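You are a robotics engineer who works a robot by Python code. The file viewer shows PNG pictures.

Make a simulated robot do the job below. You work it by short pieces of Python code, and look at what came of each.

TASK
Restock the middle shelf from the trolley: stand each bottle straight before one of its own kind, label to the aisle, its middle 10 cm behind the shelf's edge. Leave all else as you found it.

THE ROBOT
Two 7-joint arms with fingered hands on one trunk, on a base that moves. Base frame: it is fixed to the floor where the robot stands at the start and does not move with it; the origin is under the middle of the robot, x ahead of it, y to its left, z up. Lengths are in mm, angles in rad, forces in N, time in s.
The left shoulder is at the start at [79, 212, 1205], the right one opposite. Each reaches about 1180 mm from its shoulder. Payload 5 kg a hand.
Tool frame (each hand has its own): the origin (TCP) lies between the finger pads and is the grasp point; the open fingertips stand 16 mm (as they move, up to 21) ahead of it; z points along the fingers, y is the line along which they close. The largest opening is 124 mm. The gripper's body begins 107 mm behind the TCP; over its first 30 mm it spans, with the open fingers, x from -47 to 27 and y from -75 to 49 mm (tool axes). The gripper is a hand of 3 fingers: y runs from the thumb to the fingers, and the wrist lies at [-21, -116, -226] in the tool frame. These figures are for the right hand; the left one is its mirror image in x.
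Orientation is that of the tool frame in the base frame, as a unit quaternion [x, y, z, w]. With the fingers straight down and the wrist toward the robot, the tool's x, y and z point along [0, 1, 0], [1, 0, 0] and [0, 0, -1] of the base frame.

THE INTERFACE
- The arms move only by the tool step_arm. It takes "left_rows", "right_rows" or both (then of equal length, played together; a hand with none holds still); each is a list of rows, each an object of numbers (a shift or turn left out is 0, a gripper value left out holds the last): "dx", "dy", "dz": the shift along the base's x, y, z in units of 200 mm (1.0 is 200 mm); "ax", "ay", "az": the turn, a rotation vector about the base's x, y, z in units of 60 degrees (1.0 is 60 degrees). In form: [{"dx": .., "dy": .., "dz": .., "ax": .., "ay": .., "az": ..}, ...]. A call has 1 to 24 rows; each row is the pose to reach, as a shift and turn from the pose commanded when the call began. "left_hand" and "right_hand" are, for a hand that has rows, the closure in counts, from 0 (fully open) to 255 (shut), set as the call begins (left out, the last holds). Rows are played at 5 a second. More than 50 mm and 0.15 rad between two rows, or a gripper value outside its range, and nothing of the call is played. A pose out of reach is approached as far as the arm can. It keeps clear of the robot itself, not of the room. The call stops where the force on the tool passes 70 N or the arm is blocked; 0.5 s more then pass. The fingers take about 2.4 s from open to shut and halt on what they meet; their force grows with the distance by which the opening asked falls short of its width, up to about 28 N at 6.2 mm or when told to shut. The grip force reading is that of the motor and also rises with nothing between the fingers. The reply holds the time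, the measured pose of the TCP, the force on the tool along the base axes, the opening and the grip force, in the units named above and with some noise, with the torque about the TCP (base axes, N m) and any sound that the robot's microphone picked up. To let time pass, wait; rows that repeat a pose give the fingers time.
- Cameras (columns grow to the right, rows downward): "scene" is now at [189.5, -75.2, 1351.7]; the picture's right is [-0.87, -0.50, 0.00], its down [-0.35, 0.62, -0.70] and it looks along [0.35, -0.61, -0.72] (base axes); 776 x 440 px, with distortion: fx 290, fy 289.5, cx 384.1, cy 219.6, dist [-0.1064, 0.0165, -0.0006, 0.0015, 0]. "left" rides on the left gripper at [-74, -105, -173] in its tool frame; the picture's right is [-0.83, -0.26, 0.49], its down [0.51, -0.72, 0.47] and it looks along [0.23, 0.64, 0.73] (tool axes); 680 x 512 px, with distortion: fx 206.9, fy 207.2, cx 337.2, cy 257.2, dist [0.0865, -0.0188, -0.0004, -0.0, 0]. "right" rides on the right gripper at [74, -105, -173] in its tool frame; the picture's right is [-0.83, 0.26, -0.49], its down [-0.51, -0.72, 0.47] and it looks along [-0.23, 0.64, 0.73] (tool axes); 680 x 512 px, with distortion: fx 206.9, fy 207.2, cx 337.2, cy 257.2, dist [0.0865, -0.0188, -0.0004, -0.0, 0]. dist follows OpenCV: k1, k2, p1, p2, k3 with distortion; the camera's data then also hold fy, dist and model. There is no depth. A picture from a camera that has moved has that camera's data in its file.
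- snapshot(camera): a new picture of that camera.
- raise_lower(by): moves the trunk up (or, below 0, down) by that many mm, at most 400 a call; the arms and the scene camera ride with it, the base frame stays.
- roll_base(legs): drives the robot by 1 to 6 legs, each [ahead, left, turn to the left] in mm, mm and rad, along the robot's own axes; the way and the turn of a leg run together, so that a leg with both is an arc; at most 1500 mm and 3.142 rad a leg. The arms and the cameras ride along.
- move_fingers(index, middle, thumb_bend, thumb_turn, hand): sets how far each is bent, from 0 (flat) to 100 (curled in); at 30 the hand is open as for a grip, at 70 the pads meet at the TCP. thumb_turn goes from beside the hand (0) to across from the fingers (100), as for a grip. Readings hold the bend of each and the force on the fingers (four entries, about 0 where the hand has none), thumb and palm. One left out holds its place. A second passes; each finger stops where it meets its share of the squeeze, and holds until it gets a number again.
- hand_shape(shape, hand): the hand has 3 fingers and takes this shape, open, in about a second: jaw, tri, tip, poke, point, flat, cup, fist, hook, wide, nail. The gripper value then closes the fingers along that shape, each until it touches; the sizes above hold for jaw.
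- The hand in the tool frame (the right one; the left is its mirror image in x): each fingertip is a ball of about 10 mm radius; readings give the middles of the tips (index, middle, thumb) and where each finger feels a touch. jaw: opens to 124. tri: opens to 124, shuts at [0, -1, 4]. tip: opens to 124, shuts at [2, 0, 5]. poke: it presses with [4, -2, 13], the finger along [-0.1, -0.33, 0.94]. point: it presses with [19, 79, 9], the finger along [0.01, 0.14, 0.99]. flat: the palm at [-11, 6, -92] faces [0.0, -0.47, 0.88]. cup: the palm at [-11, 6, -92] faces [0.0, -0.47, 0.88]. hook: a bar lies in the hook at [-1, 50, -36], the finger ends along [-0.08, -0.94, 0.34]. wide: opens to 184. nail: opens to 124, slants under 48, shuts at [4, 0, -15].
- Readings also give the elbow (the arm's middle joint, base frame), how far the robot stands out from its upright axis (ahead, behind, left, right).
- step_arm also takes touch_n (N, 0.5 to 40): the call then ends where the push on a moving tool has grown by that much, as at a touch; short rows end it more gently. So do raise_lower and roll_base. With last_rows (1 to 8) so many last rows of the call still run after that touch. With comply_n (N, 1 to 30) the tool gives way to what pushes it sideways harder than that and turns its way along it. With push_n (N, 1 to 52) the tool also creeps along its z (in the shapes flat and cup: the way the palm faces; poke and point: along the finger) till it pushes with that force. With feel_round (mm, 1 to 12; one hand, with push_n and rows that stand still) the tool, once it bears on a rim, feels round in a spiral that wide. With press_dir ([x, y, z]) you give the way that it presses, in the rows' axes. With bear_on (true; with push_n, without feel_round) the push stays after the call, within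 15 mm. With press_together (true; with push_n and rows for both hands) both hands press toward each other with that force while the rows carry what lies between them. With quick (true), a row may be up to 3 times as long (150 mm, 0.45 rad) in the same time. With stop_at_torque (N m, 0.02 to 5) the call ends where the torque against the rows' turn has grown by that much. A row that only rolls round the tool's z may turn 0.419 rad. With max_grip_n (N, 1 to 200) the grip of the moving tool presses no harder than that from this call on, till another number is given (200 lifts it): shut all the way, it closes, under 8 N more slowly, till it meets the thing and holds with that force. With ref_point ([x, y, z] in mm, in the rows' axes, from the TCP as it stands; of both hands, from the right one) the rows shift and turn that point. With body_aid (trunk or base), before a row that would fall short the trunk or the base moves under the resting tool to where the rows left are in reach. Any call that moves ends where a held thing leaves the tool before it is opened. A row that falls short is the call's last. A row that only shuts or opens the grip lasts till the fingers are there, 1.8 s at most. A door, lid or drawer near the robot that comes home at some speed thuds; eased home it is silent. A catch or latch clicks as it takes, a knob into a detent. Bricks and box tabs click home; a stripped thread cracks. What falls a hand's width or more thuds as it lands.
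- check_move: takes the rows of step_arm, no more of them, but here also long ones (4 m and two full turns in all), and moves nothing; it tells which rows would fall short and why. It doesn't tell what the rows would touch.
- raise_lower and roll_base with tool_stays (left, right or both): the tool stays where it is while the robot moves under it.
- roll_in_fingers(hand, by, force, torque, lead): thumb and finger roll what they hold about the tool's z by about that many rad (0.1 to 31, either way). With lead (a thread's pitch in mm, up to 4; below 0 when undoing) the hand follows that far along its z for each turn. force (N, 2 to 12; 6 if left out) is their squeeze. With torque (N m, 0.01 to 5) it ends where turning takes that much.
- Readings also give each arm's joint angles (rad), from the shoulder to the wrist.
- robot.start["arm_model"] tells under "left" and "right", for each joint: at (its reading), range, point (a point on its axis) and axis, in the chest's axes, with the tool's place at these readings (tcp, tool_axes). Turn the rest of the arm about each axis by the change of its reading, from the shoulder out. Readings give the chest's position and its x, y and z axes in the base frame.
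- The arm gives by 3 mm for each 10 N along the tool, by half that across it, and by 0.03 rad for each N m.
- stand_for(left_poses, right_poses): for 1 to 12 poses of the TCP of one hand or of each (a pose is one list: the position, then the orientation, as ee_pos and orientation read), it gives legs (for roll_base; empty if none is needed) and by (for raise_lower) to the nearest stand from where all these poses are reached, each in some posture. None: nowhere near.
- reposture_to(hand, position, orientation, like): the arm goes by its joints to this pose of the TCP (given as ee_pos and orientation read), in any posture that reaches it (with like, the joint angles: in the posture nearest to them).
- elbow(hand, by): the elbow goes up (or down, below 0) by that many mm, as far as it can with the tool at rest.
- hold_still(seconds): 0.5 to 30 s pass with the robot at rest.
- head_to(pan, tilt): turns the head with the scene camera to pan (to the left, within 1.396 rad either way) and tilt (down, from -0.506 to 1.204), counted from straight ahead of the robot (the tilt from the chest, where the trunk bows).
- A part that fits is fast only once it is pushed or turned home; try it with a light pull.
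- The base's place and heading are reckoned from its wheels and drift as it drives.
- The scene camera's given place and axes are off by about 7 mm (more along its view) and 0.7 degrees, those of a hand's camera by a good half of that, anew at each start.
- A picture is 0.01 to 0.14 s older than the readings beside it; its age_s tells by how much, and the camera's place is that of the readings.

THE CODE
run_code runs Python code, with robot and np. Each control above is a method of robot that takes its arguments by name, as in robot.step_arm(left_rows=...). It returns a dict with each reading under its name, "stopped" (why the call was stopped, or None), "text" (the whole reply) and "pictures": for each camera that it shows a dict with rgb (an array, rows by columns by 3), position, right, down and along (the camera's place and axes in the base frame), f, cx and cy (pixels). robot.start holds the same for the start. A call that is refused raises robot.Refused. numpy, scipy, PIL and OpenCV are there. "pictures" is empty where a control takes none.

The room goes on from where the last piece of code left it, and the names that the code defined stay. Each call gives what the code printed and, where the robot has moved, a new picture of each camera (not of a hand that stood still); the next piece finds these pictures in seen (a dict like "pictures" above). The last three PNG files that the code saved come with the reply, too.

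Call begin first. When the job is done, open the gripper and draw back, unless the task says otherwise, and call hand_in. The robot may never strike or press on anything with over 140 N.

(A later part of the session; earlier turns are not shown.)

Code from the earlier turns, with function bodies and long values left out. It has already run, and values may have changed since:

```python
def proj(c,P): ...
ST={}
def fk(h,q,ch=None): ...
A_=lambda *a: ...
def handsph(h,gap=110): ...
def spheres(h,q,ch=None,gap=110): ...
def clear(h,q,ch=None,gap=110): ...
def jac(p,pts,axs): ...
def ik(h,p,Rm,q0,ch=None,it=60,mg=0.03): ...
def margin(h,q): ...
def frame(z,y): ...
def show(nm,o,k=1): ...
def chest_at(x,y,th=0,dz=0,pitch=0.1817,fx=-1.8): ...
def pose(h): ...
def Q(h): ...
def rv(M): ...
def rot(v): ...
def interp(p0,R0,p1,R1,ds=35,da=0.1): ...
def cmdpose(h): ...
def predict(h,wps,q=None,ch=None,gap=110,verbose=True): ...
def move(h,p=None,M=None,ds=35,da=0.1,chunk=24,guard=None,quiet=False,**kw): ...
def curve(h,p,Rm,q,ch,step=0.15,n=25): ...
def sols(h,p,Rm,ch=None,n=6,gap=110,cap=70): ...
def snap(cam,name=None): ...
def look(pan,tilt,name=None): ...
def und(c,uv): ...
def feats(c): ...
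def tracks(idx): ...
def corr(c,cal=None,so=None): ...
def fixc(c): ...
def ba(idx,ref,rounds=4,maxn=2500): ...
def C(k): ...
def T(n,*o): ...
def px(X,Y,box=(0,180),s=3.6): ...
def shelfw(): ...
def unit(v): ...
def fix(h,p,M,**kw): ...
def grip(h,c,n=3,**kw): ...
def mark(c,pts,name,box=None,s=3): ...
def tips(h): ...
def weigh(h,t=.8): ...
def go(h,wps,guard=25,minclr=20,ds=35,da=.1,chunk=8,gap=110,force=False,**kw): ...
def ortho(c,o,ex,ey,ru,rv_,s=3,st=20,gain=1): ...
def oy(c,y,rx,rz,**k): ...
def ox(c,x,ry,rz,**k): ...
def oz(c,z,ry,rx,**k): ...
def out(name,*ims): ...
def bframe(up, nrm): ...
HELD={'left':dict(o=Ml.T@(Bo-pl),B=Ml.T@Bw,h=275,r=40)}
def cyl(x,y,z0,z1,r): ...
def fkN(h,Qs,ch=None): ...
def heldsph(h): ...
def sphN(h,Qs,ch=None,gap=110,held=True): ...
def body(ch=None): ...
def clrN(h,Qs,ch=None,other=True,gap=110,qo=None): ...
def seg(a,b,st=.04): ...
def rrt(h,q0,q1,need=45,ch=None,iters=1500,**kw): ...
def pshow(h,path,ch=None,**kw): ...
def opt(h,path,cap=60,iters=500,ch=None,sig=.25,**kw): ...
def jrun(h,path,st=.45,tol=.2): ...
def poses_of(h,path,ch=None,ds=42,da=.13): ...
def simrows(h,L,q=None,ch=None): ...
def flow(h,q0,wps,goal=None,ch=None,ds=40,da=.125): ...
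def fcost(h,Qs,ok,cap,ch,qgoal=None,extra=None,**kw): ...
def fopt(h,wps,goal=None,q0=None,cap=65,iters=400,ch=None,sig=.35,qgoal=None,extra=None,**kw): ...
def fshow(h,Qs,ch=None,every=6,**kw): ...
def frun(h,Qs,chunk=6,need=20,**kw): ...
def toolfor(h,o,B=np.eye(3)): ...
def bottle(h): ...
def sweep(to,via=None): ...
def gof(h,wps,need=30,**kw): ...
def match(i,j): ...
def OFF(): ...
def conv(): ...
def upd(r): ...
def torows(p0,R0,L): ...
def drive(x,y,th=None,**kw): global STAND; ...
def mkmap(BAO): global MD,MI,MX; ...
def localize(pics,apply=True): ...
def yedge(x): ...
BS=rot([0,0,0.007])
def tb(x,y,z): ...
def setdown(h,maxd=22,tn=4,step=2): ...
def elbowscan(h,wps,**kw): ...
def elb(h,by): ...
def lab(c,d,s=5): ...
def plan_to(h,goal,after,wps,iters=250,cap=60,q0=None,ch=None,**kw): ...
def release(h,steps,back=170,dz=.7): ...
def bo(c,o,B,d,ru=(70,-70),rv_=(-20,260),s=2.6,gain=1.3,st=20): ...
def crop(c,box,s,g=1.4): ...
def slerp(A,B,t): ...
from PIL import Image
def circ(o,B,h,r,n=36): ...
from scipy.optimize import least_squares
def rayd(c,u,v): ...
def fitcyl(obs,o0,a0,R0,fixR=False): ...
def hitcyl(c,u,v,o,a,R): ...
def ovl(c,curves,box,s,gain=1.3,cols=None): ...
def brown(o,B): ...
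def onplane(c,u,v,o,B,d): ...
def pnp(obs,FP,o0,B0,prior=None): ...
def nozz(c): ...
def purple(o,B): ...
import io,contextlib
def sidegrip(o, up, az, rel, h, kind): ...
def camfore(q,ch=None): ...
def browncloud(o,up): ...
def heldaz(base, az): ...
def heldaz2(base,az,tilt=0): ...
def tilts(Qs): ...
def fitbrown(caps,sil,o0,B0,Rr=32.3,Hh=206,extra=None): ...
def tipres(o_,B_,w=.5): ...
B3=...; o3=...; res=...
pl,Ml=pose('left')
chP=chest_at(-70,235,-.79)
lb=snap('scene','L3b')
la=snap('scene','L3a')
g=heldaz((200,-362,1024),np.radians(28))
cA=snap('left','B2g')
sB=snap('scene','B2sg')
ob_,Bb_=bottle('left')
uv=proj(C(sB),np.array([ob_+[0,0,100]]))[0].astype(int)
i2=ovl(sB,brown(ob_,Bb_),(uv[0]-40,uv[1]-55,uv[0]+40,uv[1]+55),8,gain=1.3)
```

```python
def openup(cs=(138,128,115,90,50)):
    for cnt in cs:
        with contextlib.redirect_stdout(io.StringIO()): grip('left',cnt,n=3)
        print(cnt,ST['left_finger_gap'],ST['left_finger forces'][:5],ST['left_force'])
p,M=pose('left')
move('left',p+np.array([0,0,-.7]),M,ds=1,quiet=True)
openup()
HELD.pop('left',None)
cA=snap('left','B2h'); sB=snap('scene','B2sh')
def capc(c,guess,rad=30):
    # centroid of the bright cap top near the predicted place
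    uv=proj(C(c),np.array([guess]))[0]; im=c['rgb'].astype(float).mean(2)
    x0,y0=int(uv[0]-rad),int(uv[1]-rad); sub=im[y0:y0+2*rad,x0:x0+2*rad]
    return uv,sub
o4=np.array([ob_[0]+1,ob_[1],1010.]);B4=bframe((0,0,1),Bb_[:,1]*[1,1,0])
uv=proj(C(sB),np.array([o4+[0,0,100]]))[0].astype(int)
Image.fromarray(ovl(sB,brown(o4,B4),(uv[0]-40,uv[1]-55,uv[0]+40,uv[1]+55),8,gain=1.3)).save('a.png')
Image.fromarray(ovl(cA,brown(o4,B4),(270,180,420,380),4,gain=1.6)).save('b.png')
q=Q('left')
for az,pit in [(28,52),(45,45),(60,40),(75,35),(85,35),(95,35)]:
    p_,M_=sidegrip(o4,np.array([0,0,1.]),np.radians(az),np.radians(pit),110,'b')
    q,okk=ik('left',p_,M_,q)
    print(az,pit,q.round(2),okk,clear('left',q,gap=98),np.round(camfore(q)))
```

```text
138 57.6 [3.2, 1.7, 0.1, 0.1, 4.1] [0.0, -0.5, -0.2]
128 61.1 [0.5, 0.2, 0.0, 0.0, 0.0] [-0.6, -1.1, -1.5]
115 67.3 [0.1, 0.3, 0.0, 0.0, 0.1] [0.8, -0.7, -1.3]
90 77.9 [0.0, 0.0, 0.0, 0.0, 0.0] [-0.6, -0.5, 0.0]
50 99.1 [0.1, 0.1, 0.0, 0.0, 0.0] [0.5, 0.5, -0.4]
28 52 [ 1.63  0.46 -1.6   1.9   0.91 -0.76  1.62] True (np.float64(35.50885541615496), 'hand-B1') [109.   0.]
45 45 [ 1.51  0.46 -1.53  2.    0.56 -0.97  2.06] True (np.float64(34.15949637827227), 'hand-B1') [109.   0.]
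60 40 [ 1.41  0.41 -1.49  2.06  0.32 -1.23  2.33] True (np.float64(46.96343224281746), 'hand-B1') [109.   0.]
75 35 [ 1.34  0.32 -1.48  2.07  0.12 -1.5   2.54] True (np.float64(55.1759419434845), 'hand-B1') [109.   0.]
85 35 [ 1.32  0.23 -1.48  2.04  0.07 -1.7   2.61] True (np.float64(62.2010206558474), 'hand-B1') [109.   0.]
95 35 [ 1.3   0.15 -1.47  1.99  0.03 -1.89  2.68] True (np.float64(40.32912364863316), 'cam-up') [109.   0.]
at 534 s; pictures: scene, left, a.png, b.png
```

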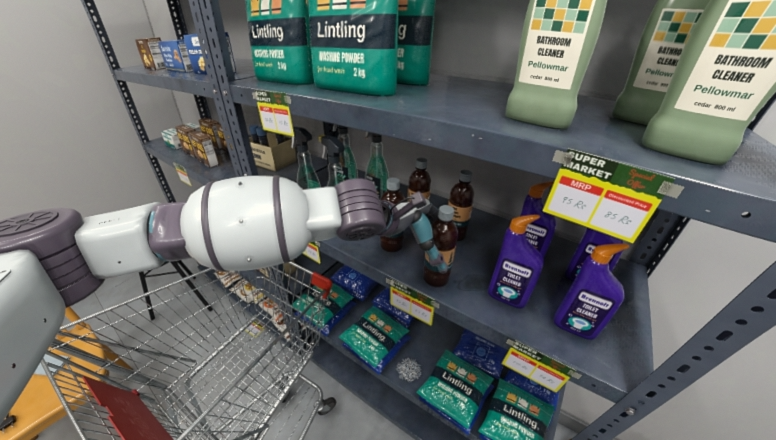

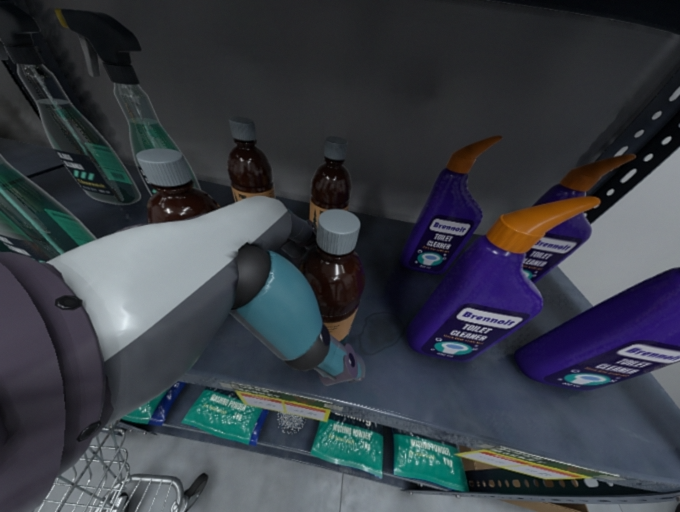

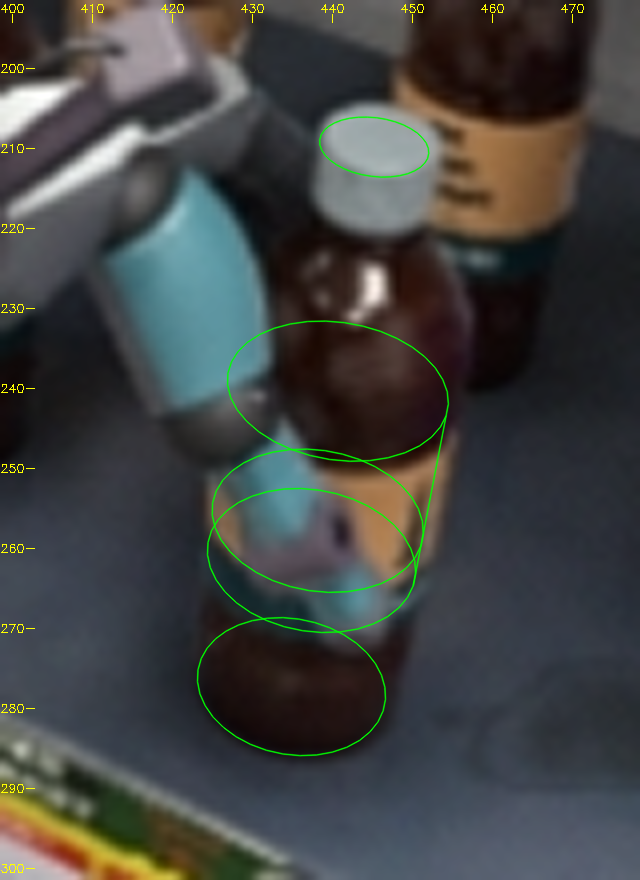

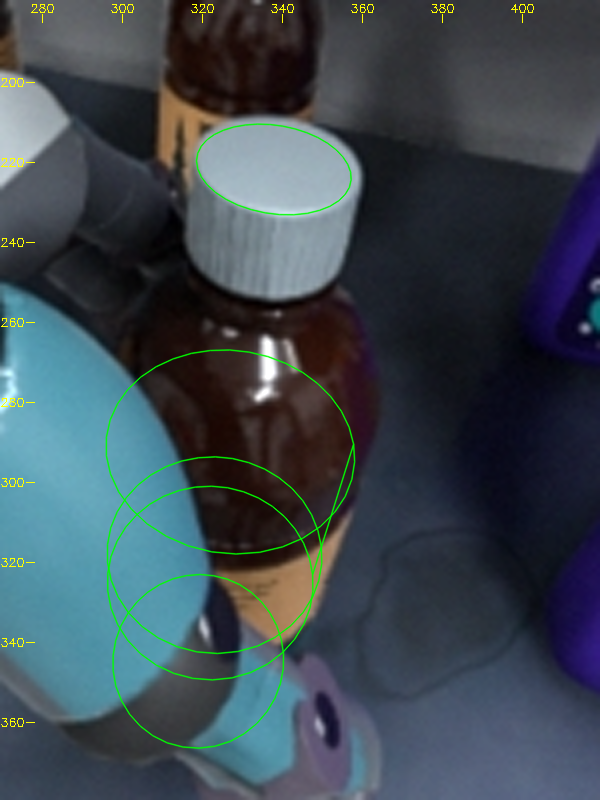

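```python
UP=np.array([0,0,1.])
def swing(o,az0,p0,az1,p1,h=110,n=5):
    wp=[sidegrip(o,UP,np.radians(az0+(az1-az0)*t),np.radians(p0+(p1-p0)*t),h,'b') for t in np.linspace(0,1,n+1)[1:]]
    ok=gof('left',wp,need=20,ds=15,gap=98)
    if ok: fix('left',*wp[-1])
    return ok
def takeup(o,labaz):
    with contextlib.redirect_stdout(io.StringIO()): grip('left',255,n=9)
    pl,Ml=pose('left');print(ST['left_finger_gap'],ST['left_fingertips'],ST['left_force'])
    HELD['left']=dict(o=Ml.T@(o-pl),B=Ml.T@bframe(UP,(np.cos(labaz),np.sin(labaz),0)),h=205,r=32)
    move('left',pl+[0,0,9.],Ml,ds=3,quiet=True); weigh('left',.5)
ok=swing(o4,28,52,88,32)
print(ok)
cA=snap('left','B2i'); sB=snap('scene','B2si')
Image.fromarray(ovl(cA,brown(o4,B4),(270,180,440,380),4,gain=1.6)).save('b.png')
print([(t-o4).round(1) for t in tips('left')])
```

```text
plan ok True clr 32 margin 0.27 q [ 1.28  0.22 -1.48  2.03 -0.   -1.74  2.65] elb [ 435.  115. 1153.]
t 540.2 stopped None base [-74.0, 231.0, -0.7961] chest [-75.4, 235.9, 1368.6] trunk [-548.0, 15.0]
left [201.0, -362.3, 1118.7] [0.6298, 0.6059, -0.3499, 0.3375] F [-0.2, 0.3, 0.7] T [-0.02, -0.05, 0.0] gap 99.5 gf 0.1 ff [0.0, 0.0, 0.0, 0.0, 0.0, 0.0] 
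   q [1.272, 0.222, -1.47, 2.039, -0.016, -1.733, 2.642] elb [432.3, 115.5, 1149.1]
   clr 57 hand-B1
True
[array([ 60.1, -10.4, 115.2]), array([61.5,  2.1, 93.8]), array([-60.5,  -0.3, 108.7])]
at 541 s; pictures: scene, left, b.png
```

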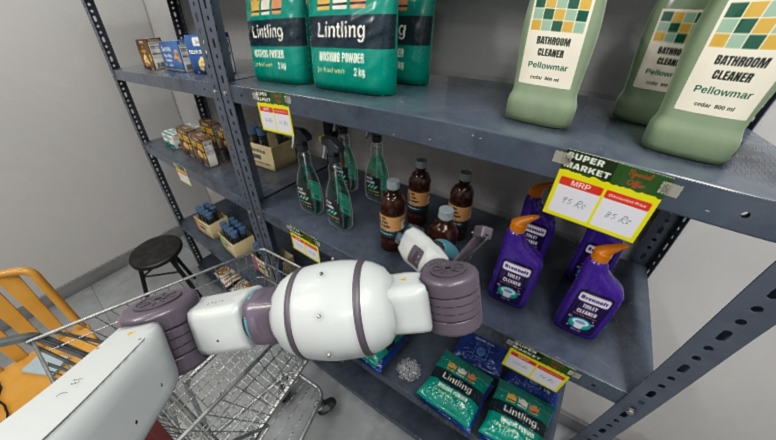

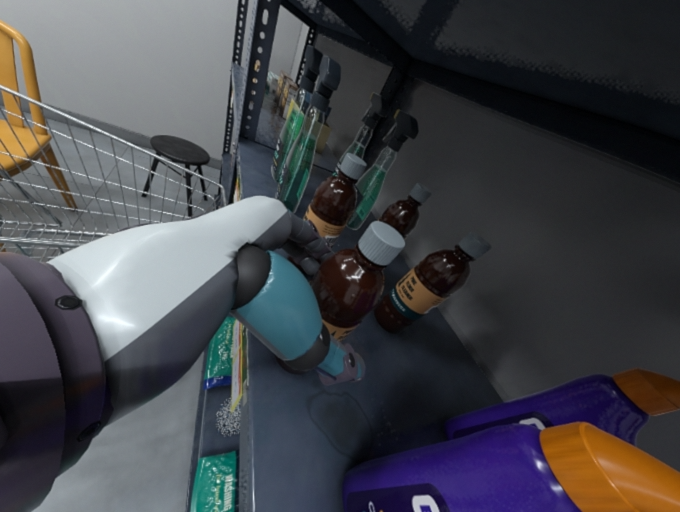

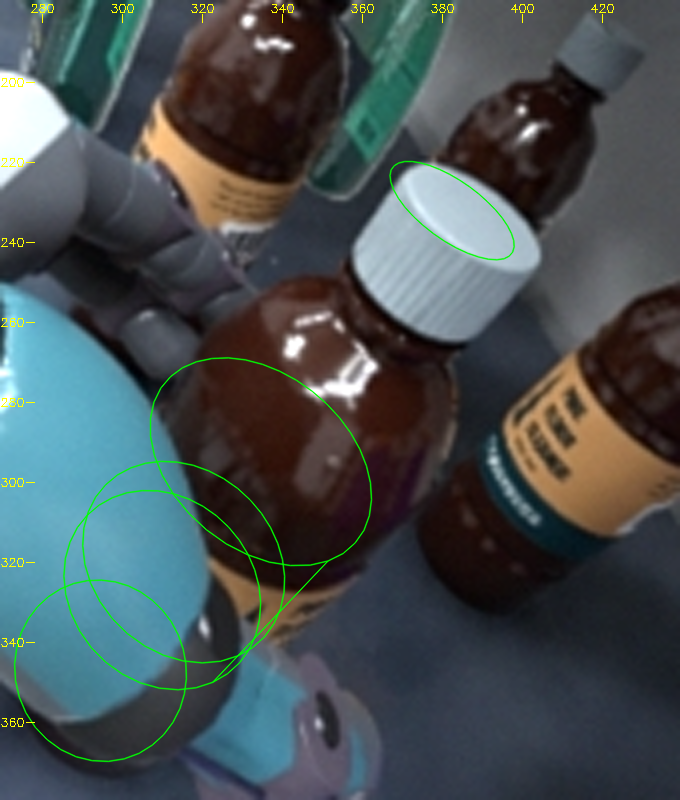

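```python
p,M=pose('left');move('left',p+[-1.5,-1.5,0],M,ds=2,quiet=True)
o4=o4+[-1,-2,0]
takeup(o4,np.radians(194))
wp=[heldaz((o4[0]-3*t,o4[1],1020),np.radians(88-58*t)) for t in np.linspace(0,1,6)[1:]]
ok=gof('left',wp,need=5,ds=15,gap=55);print(ok)
if ok:
    fix('left',*wp[-1]); r=setdown('left',tn=3.5); w=weigh('left',.5)
cA=snap('left','B2j'); sB=snap('scene','B2sj')
ob_,Bb_=bottle('left')
uv=proj(C(sB),np.array([ob_+[0,0,100]]))[0].astype(int)
Image.fromarray(ovl(sB,brown(ob_,Bb_),(uv[0]-40,uv[1]-55,uv[0]+40,uv[1]+55),8,gain=1.3)).save('a.png')
Image.fromarray(ovl(cA,brown(ob_,Bb_),(270,180,440,380),4,gain=1.6)).save('b.png')
```

```text
53.7 [[-8.2, 37.7, 4.7], [15.4, 37.2, 4.6], [0.1, -39.2, 4.2]] [1.3, 0.0, -0.1]
left F [0.8, -0.8, -5.6] T [-0.03, 0.0, -0.01] gap 53.6 ff [17.5, 10.3, 0.1, 0.0, 27.9, 0.0] [201.1, -363.9, 1128.8]
plan ok True clr 7 margin 0.27 q [ 1.59  0.53 -1.68  1.9   0.67 -0.41  2.01] elb [ 538.  214. 1294.]
t 552.6 stopped None base [-74.0, 231.0, -0.7961] chest [-74.1, 235.1, 1369.5] trunk [-548.0, 15.0]
left [198.4, -365.4, 1130.0] [0.8442, 0.227, -0.4689, 0.1262] F [-0.9, -0.9, -4.3] T [-0.01, -0.02, 0.02] gap 53.5 gf 27.8 ff [17.3, 9.7, 0.0, 0.0, 27.2, 0.0] 
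   q [1.599, 0.531, -1.679, 1.901, 0.672, -0.412, 2.007] elb [536.7, 216.9, 1296.5]
   clr 28 hand-B1
True
stopped: stopped in row 7 (left hand): the force on the tool changed by as much as was asked; the commanded pose now lies on the row's line, as far along as the tool got
left F [-0.1, -1.3, -3.4] T [-0.06, -0.06, -0.01] gap 52.3 ff [18.5, 9.5, 0.0, 0.0, 27.5, 0.1] [194.9, -366.7, 1120.3]
base [ 194.4 -365.7 1010.6] tilt [ 0.    -0.004  0.799]
left F [-0.2, 0.3, -3.5] T [-0.05, -0.1, -0.06] gap 52.3 ff [18.5, 9.6, 0.0, 0.0, 27.5, 0.2] [194.9, -366.8, 1120.3]
at 556 s; pictures: scene, left, a.png, b.png
```

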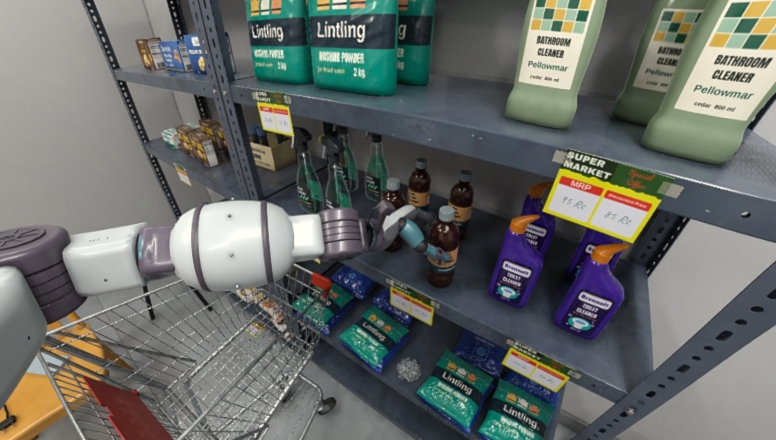

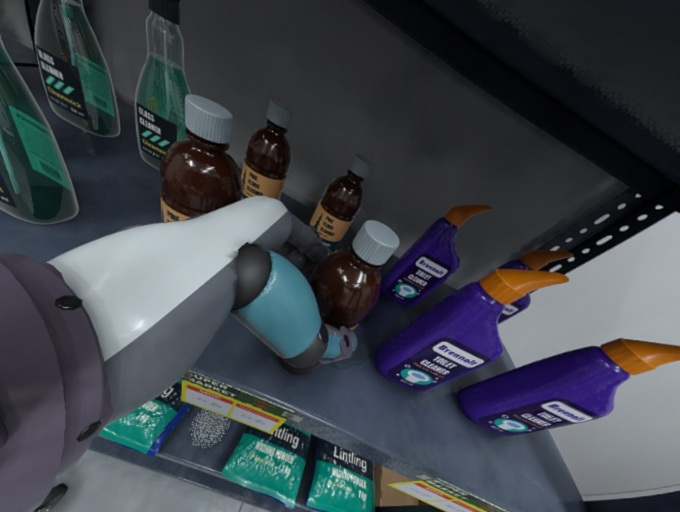

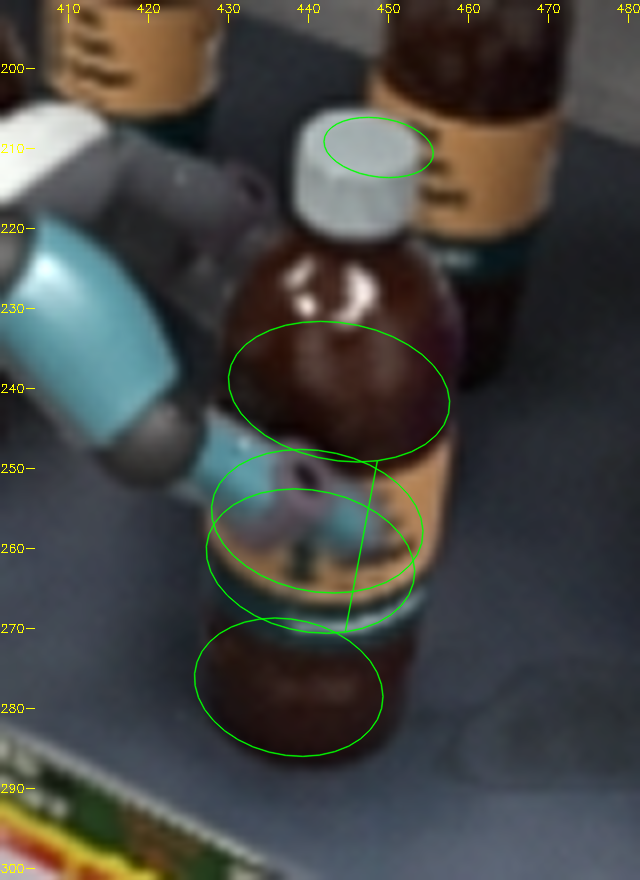

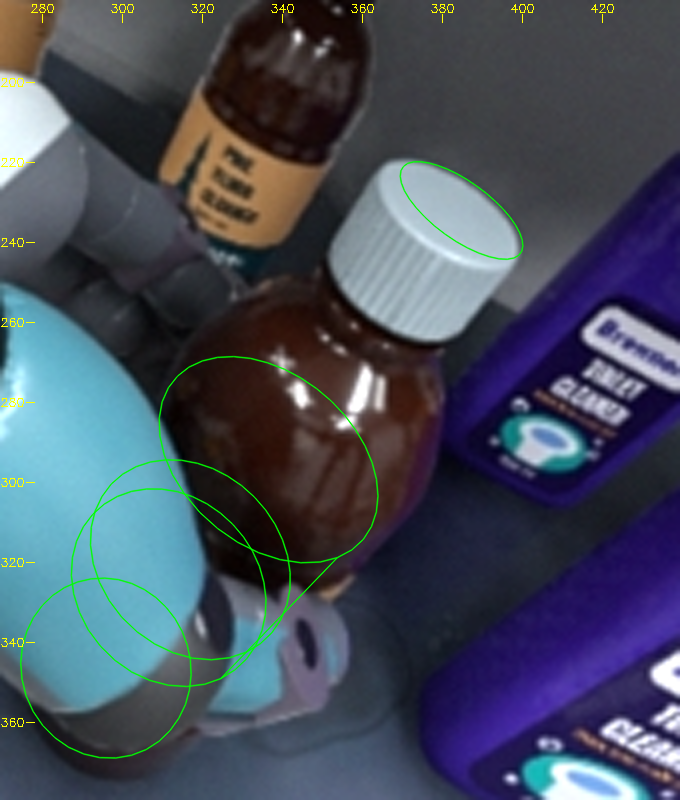

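```python
p,M=pose('left')
move('left',p+np.array([0,0,-1.3]),M,ds=1,quiet=True)
openup()
HELD.pop('left',None)
o5=np.array([ob_[0],ob_[1],1010.]);B5=bframe(UP,Bb_[:,1]*[1,1,0])
sB=snap('scene','B2sk')
ok=swing(o5,30,32,88,30)
cA=snap('left','B2k')
uv=proj(C(sB),np.array([o5+[0,0,100]]))[0].astype(int)
Image.fromarray(ovl(sB,brown(o5,B5),(uv[0]-30,uv[1]-45,uv[0]+30,uv[1]+45),11,gain=1.4)).save('a.png')
Image.fromarray(ovl(cA,brown(o5,B5),(270,180,440,380),4,gain=1.6)).save('b.png')
```

```text
138 57.6 [5.9, 3.1, 0.0, 0.0, 9.3] [-1.3, 0.2, 0.4]
128 61.9 [0.1, 0.0, 0.1, 0.1, 0.2] [-0.2, 0.2, -0.1]
115 67.7 [0.1, 0.0, 0.1, 0.0, 0.0] [-0.2, -0.2, -0.1]
90 77.9 [0.1, 0.0, 0.0, 0.1, 0.0] [-0.2, 0.4, 0.2]
50 99.4 [0.0, 0.0, 0.1, 0.0, 0.0] [-0.2, 0.0, -0.4]
plan ok True clr 32 margin 0.28 q [ 1.2   0.2  -1.42  2.03 -0.1  -1.72  2.6 ] elb [ 419.  121. 1121.]
t 568.1 stopped None base [-74.0, 231.0, -0.7961] chest [-75.8, 235.3, 1368.8] trunk [-549.0, 15.0]
left [195.0, -365.2, 1120.6] [0.6222, 0.6021, -0.3589, 0.3488] F [0.2, -0.1, 0.8] T [0.03, 0.01, 0.01] gap 99.5 gf 0.0 ff [0.0, 0.0, 0.0, 0.0, 0.0, 0.0] 
   q [1.203, 0.201, -1.424, 2.033, -0.096, -1.73, 2.601] elb [416.4, 121.1, 1121.9]
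   clr 51 hand-P1
at 569 s; pictures: scene, left, a.png, b.png
```

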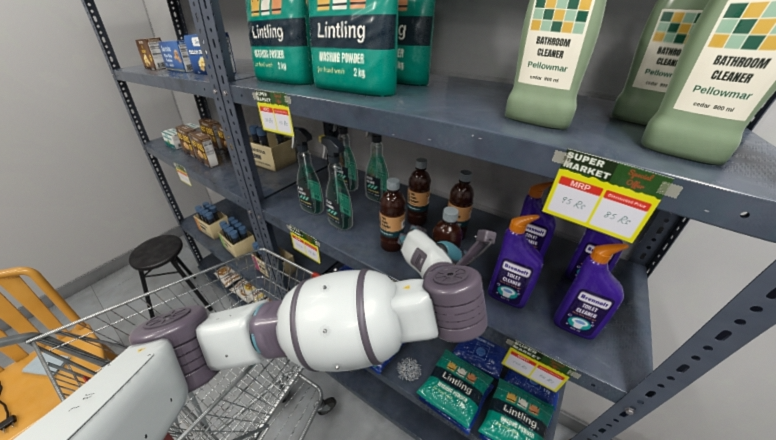

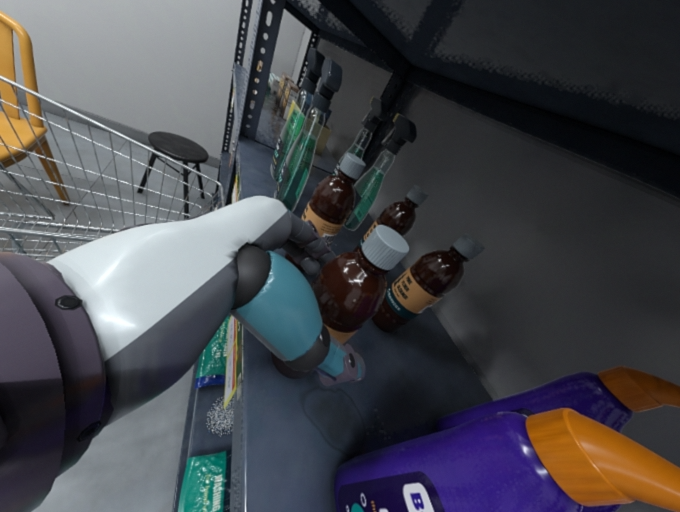

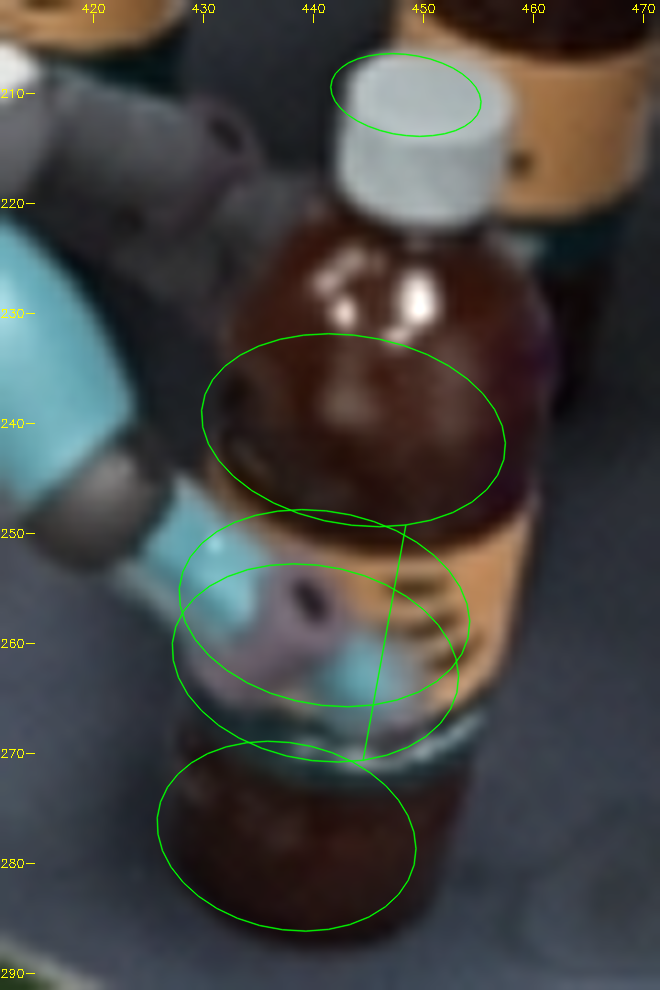

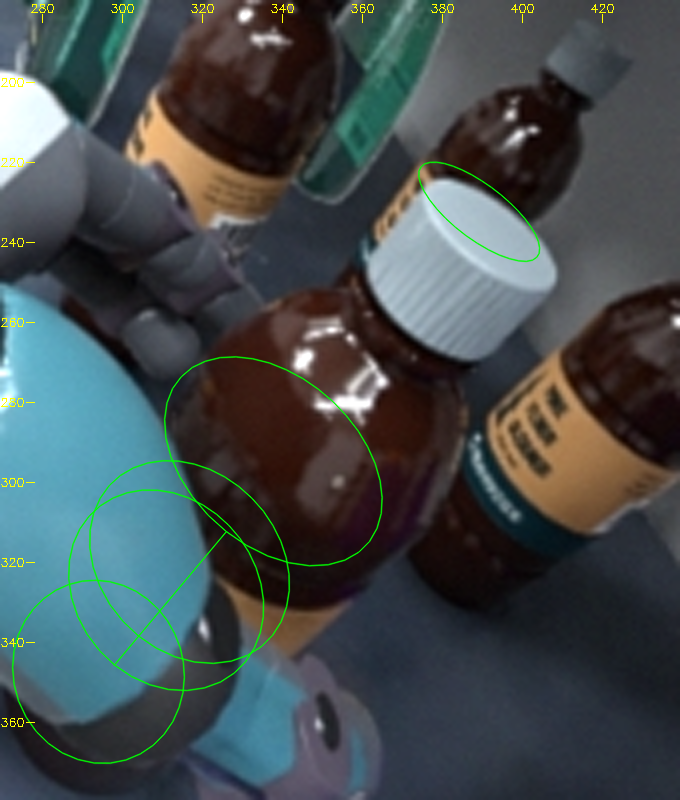

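```python
def atz(c,u,v,z):
    p_,d_=rayd(c,u,v);return p_+d_*(z-p_[2])/d_[2]
a1,a2=atz(sB,450.5,211,1215),atz(cA,391,239,1215);print(a1,a2)
o5=np.array([a2[0],a2[1],1010.])
o5s=np.array([a1[0],a1[1],1010.])
az=[np.degrees(np.arctan2(*hitcyl(sB,u,v,o5s,UP,32.3)[1][[1,0]])) for u,v in [(437.5,269.5),(455.3,266.5)]];print(az,np.mean(az))
g=sidegrip(o5,UP,np.radians(88),np.radians(30),110,'b')
move('left',*g,ds=3,quiet=True);fix('left',*g)
lab5=float(np.mean(az))
if 120<lab5<150:
    takeup(o5,np.radians(lab5))
    turn=lab5-90.4
    wp=[heldaz((o5[0]+6*t,o5[1],1020),np.radians(88-turn*t)) for t in np.linspace(0,1,5)[1:]]
    ok=gof('left',wp,need=5,ds=15,gap=55);print(ok)
    if ok:
        fix('left',*wp[-1]); r=setdown('left',tn=3.5); w=weigh('left',.5)
    cA=snap('left','B2l'); sB=snap('scene','B2sl')
    ob_,Bb_=bottle('left')
    uv=proj(C(sB),np.array([ob_+[0,0,100]]))[0].astype(int)
    Image.fromarray(ovl(sB,brown(ob_,Bb_),(uv[0]-40,uv[1]-55,uv[0]+40,uv[1]+55),8,gain=1.3)).save('a.png')
    Image.fromarray(ovl(cA,brown(ob_,Bb_),(270,180,440,380),4,gain=1.6)).save('b.png')
```

```text
[ 188.337 -362.276 1215.   ] [ 182.082 -357.893 1215.   ]
[np.float64(97.32821266862044), np.float64(-174.11586795413302)] -38.39382764275629
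at 571 s; pictures: scene, left
```

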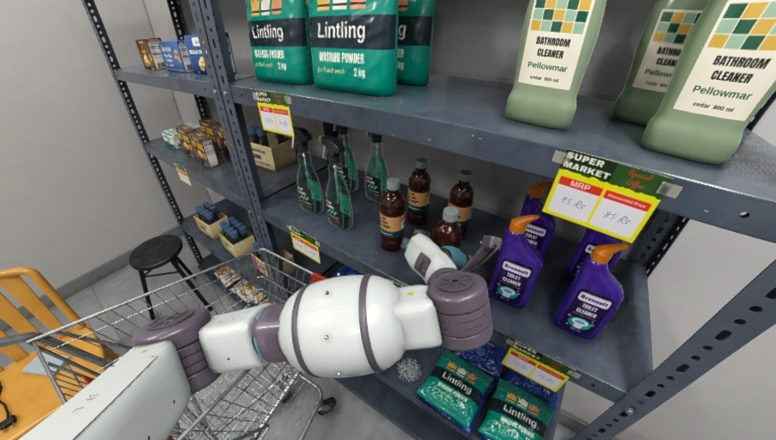

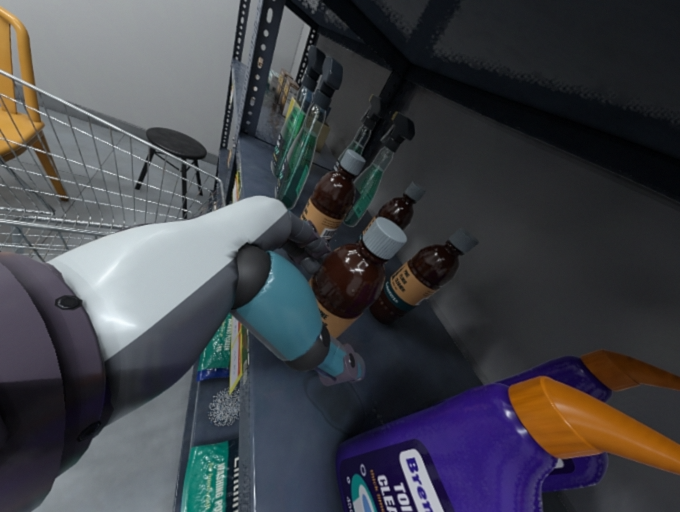

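```python
cB=snap('left','B2m')
def trian(obs):
    A=np.zeros((3,3));b=np.zeros(3);rs=[rayd(*x) for x in obs]
    for p_,d_ in rs:
        Pm=np.eye(3)-np.outer(d_,d_);A+=Pm;b+=Pm@p_
    X=np.linalg.solve(A,b);return X,[np.linalg.norm(np.cross(X-p_,d_)).round(1) for p_,d_ in rs]
X,e=trian([(sB,450.5,211),(cA,391,239),(cB,388.5,231)]);print(X,e)
o5=np.array([X[0],X[1],1010.]);B5=bframe(UP,(np.cos(2.426),np.sin(2.426),0))
Image.fromarray(ovl(cB,brown(o5,B5),(270,180,440,380),4,gain=1.6)).save('b.png')
print([(t-o5).round(1) for t in tips('left')])
```

```text
[ 190.741 -368.106 1210.237] [np.float64(0.6), np.float64(0.6), np.float64(0.5)]
[array([ 51.7,  -0.7, 115.2]), array([51.7, 10.6, 94.9]), array([-69.4,   9.1, 108.9])]
at 571 s; pictures: b.png
```

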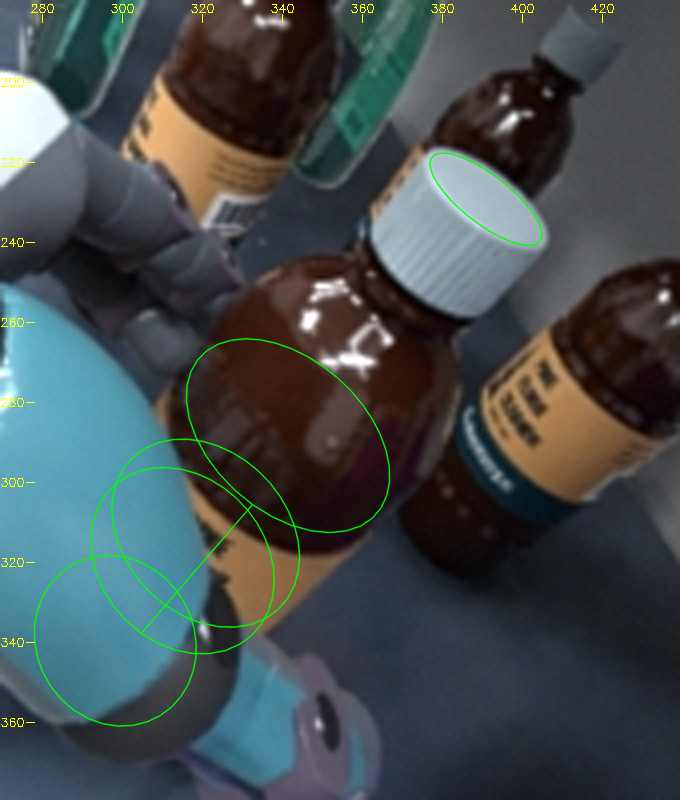

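```python
o5=np.array([190,-367,1010.]);lab5=139.
g=sidegrip(o5,UP,np.radians(88),np.radians(30),110,'b')
move('left',*g,ds=3,quiet=True);fix('left',*g)
takeup(o5,np.radians(lab5))
turn=lab5-90.4
wp=[heldaz((o5[0]+6*t,o5[1],1020),np.radians(88-turn*t)) for t in np.linspace(0,1,5)[1:]]
ok=gof('left',wp,need=5,ds=15,gap=55);print(ok)
if ok:
    fix('left',*wp[-1]); r=setdown('left',tn=3.5); w=weigh('left',.5)
cA=snap('left','B2l'); sB=snap('scene','B2sl')
ob_,Bb_=bottle('left')
uv=proj(C(sB),np.array([ob_+[0,0,100]]))[0].astype(int)
Image.fromarray(ovl(sB,brown(ob_,Bb_),(uv[0]-40,uv[1]-55,uv[0]+40,uv[1]+55),8,gain=1.3)).save('a.png')
Image.fromarray(ovl(cA,brown(ob_,Bb_),(270,180,440,380),4,gain=1.6)).save('b.png')
```

```text
53.4 [[-9.0, 37.5, 4.5], [15.9, 37.9, 5.0], [0.5, -38.0, 2.8]] [0.3, -0.1, 0.1]
left F [-0.9, 0.1, -5.1] T [-0.01, 0.02, -0.02] gap 52.5 ff [15.7, 10.2, 0.0, 0.1, 26.7, 0.0] [188.4, -367.5, 1130.4]
plan ok True clr 8 margin 0.27 q [ 1.42  0.52 -1.5   1.97  0.46 -0.65  2.14] elb [ 525.  224. 1226.]
t 581.6 stopped None base [-74.0, 230.9, -0.7961] chest [-74.8, 235.6, 1370.4] trunk [-549.0, 15.0]
left [194.3, -368.2, 1130.0] [0.8174, 0.2916, -0.4674, 0.1682] F [0.2, -0.2, -4.8] T [0.0, 0.0, -0.05] gap 52.2 gf 27.6 ff [15.7, 10.7, 0.0, 0.0, 26.8, 0.1] 
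   q [1.412, 0.518, -1.492, 1.97, 0.468, -0.654, 2.124] elb [521.9, 223.5, 1222.2]
   clr 31 hand-B1
True
stopped: stopped in row 8 (left hand): the force on the tool changed by as much as was asked; the commanded pose now lies on the row's line, as far along as the tool got
left F [-0.2, -0.4, -3.8] T [0.0, -0.03, 0.02] gap 52.2 ff [15.6, 11.5, 0.0, 0.1, 27.3, 0.1] [197.6, -366.9, 1122.8]
base [ 197.5 -367.2 1011.9] tilt [-0.003  0.     0.012]
left F [0.4, -0.2, -3.4] T [0.03, -0.05, -0.03] gap 52.2 ff [15.6, 11.4, 0.1, 0.0, 27.3, 0.0] [197.6, -366.9, 1122.8]
at 585 s; pictures: scene, left, a.png, b.png
```

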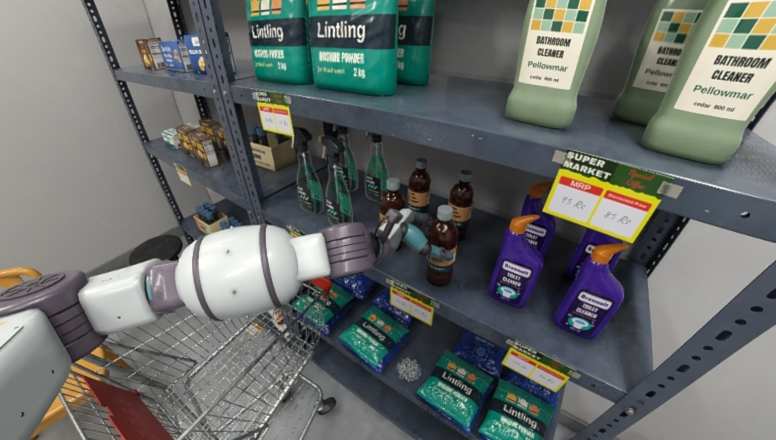

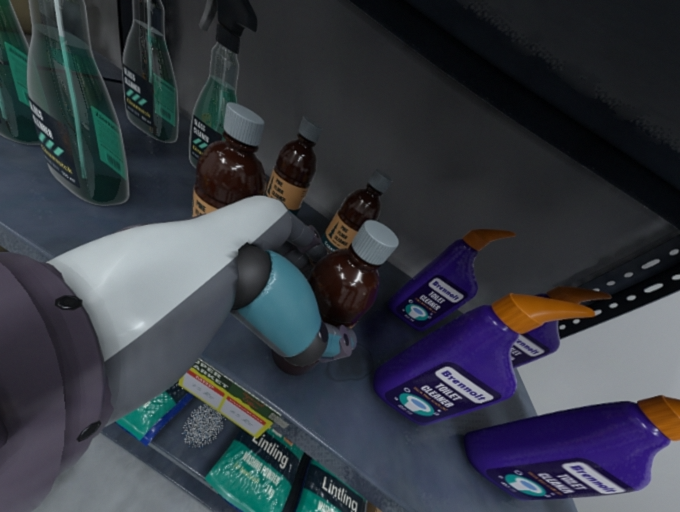

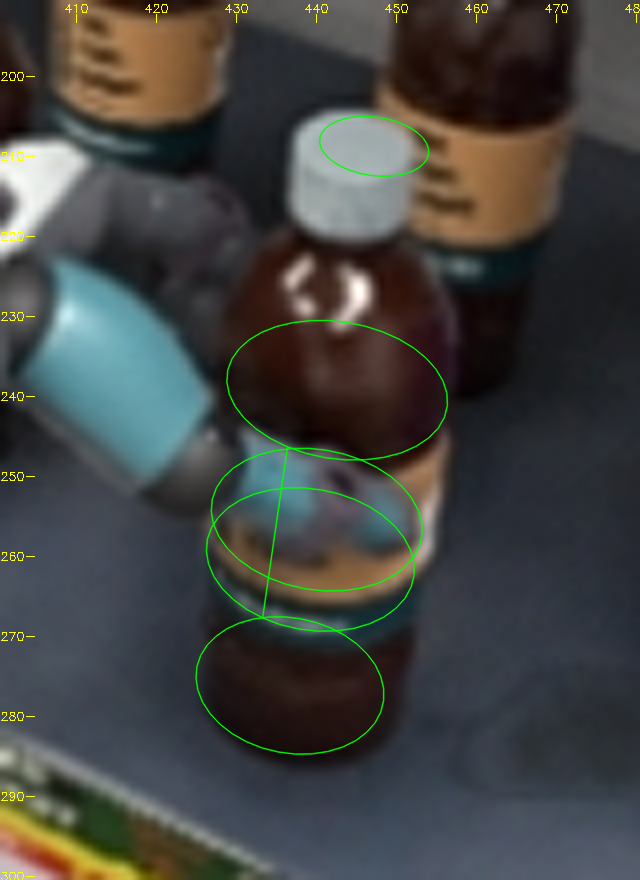

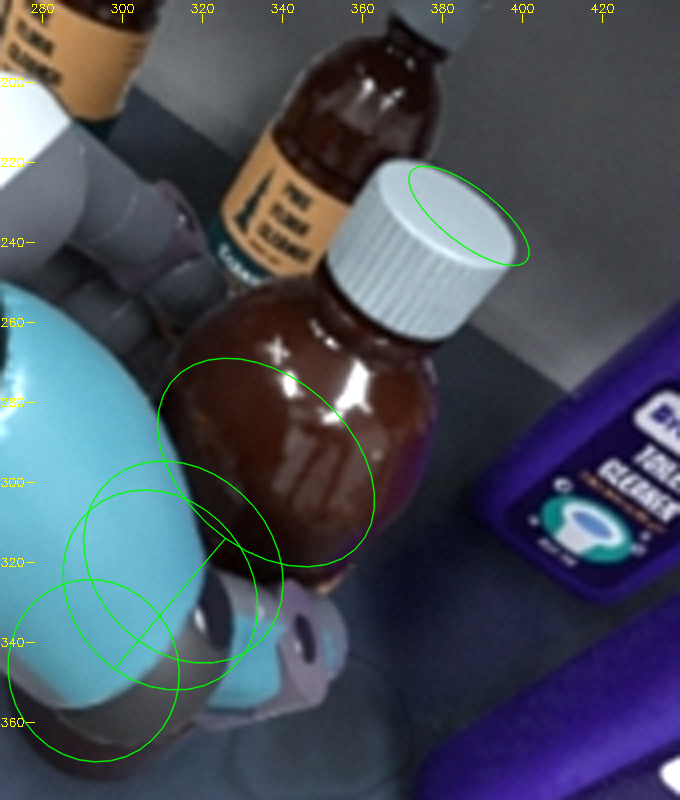

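```python
p,M=pose('left')
move('left',p+np.array([0,0,-1.5]),M,ds=1,quiet=True)
openup()
HELD.pop('left',None)
o6=np.array([ob_[0]-3,ob_[1]-1,1010.])
sB=snap('scene','B2sm')
ok=swing(o6,39.4,30,70,22,n=3)
cA=snap('left','B2n')
p,M=pose('left')
back=np.array([np.cos(np.radians(70)),np.sin(np.radians(70)),0])
ok=gof('left',[(p+back*110+[0,0,-5],M)],need=20,ds=20,gap=99)
cB=snap('left','B2o'); sC=snap('scene','B2so')
B6=BS.copy()
uv=proj(C(sC),np.array([o6+[0,0,100]]))[0].astype(int)
Image.fromarray(ovl(sB,brown(o6,B6),(uv[0]-30,uv[1]-45,uv[0]+30,uv[1]+45),11,gain=1.4)).save('a.png')
uv=proj(C(cB),np.array([o6+[0,0,100]]))[0].astype(int)
print(uv)
Image.fromarray(np.hstack([ovl(cA,brown(o6,B6),(270,180,440,380),4,gain=1.6),ovl(cB,brown(o6,B6),(uv[0]-90,uv[1]-100,uv[0]+110,uv[1]+100),4,gain=1.6)])).save('b.png')
```

```text
138 58.3 [5.2, 2.8, 0.1, 0.0, 8.2] [-0.2, -0.1, 0.2]
128 61.6 [0.6, 0.2, 0.1, 0.1, 0.7] [-0.8, -0.6, -0.6]
115 67.7 [0.0, 0.1, 0.0, 0.0, 0.0] [-0.3, 1.3, 0.2]
90 78.2 [0.0, 0.0, 0.0, 0.1, 0.0] [-0.4, 0.0, -0.3]
50 98.9 [0.0, 0.1, 0.0, 0.1, 0.0] [0.7, 0.1, 0.4]
plan ok True clr 30 margin 0.44 q [ 1.09  0.36 -1.33  2.07 -0.13 -1.24  2.5 ] elb [ 444.  202. 1091.]
t 595.1 stopped None base [-74.0, 231.0, -0.7961] chest [-76.8, 235.1, 1369.7] trunk [-549.0, 15.0]
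left [194.6, -368.6, 1118.0] [0.681, 0.4737, -0.4583, 0.3192] F [0.6, 0.7, 0.3] T [-0.02, 0.02, -0.02] gap 99.1 gf 0.0 ff [0.0, 0.0, 0.0, 0.0, 0.0, 0.0] 
   q [1.094, 0.361, -1.339, 2.07, -0.129, -1.232, 2.503] elb [447.2, 201.4, 1092.6]
   clr 52 hand-B1
plan ok True clr 49 margin 0.22 q [ 1.03  0.59 -1.33  2.29 -0.15 -1.23  2.53] elb [ 481.  310. 1098.]
t 597.3 stopped None base [-74.0, 231.0, -0.7961] chest [-76.8, 235.8, 1369.9] trunk [-549.0, 15.0]
left [232.3, -263.4, 1116.3] [0.6779, 0.4777, -0.4572, 0.3212] F [1.0, -0.4, 0.4] T [-0.01, 0.0, -0.02] gap 99.1 gf 0.0 ff [0.0, 0.0, 0.0, 0.0, 0.0, 0.0] 
   q [1.028, 0.59, -1.328, 2.295, -0.152, -1.232, 2.524] elb [482.5, 309.5, 1097.3]
   clr 49 upper-handle
[393 312]
at 597 s; pictures: scene, left, a.png, b.png
```

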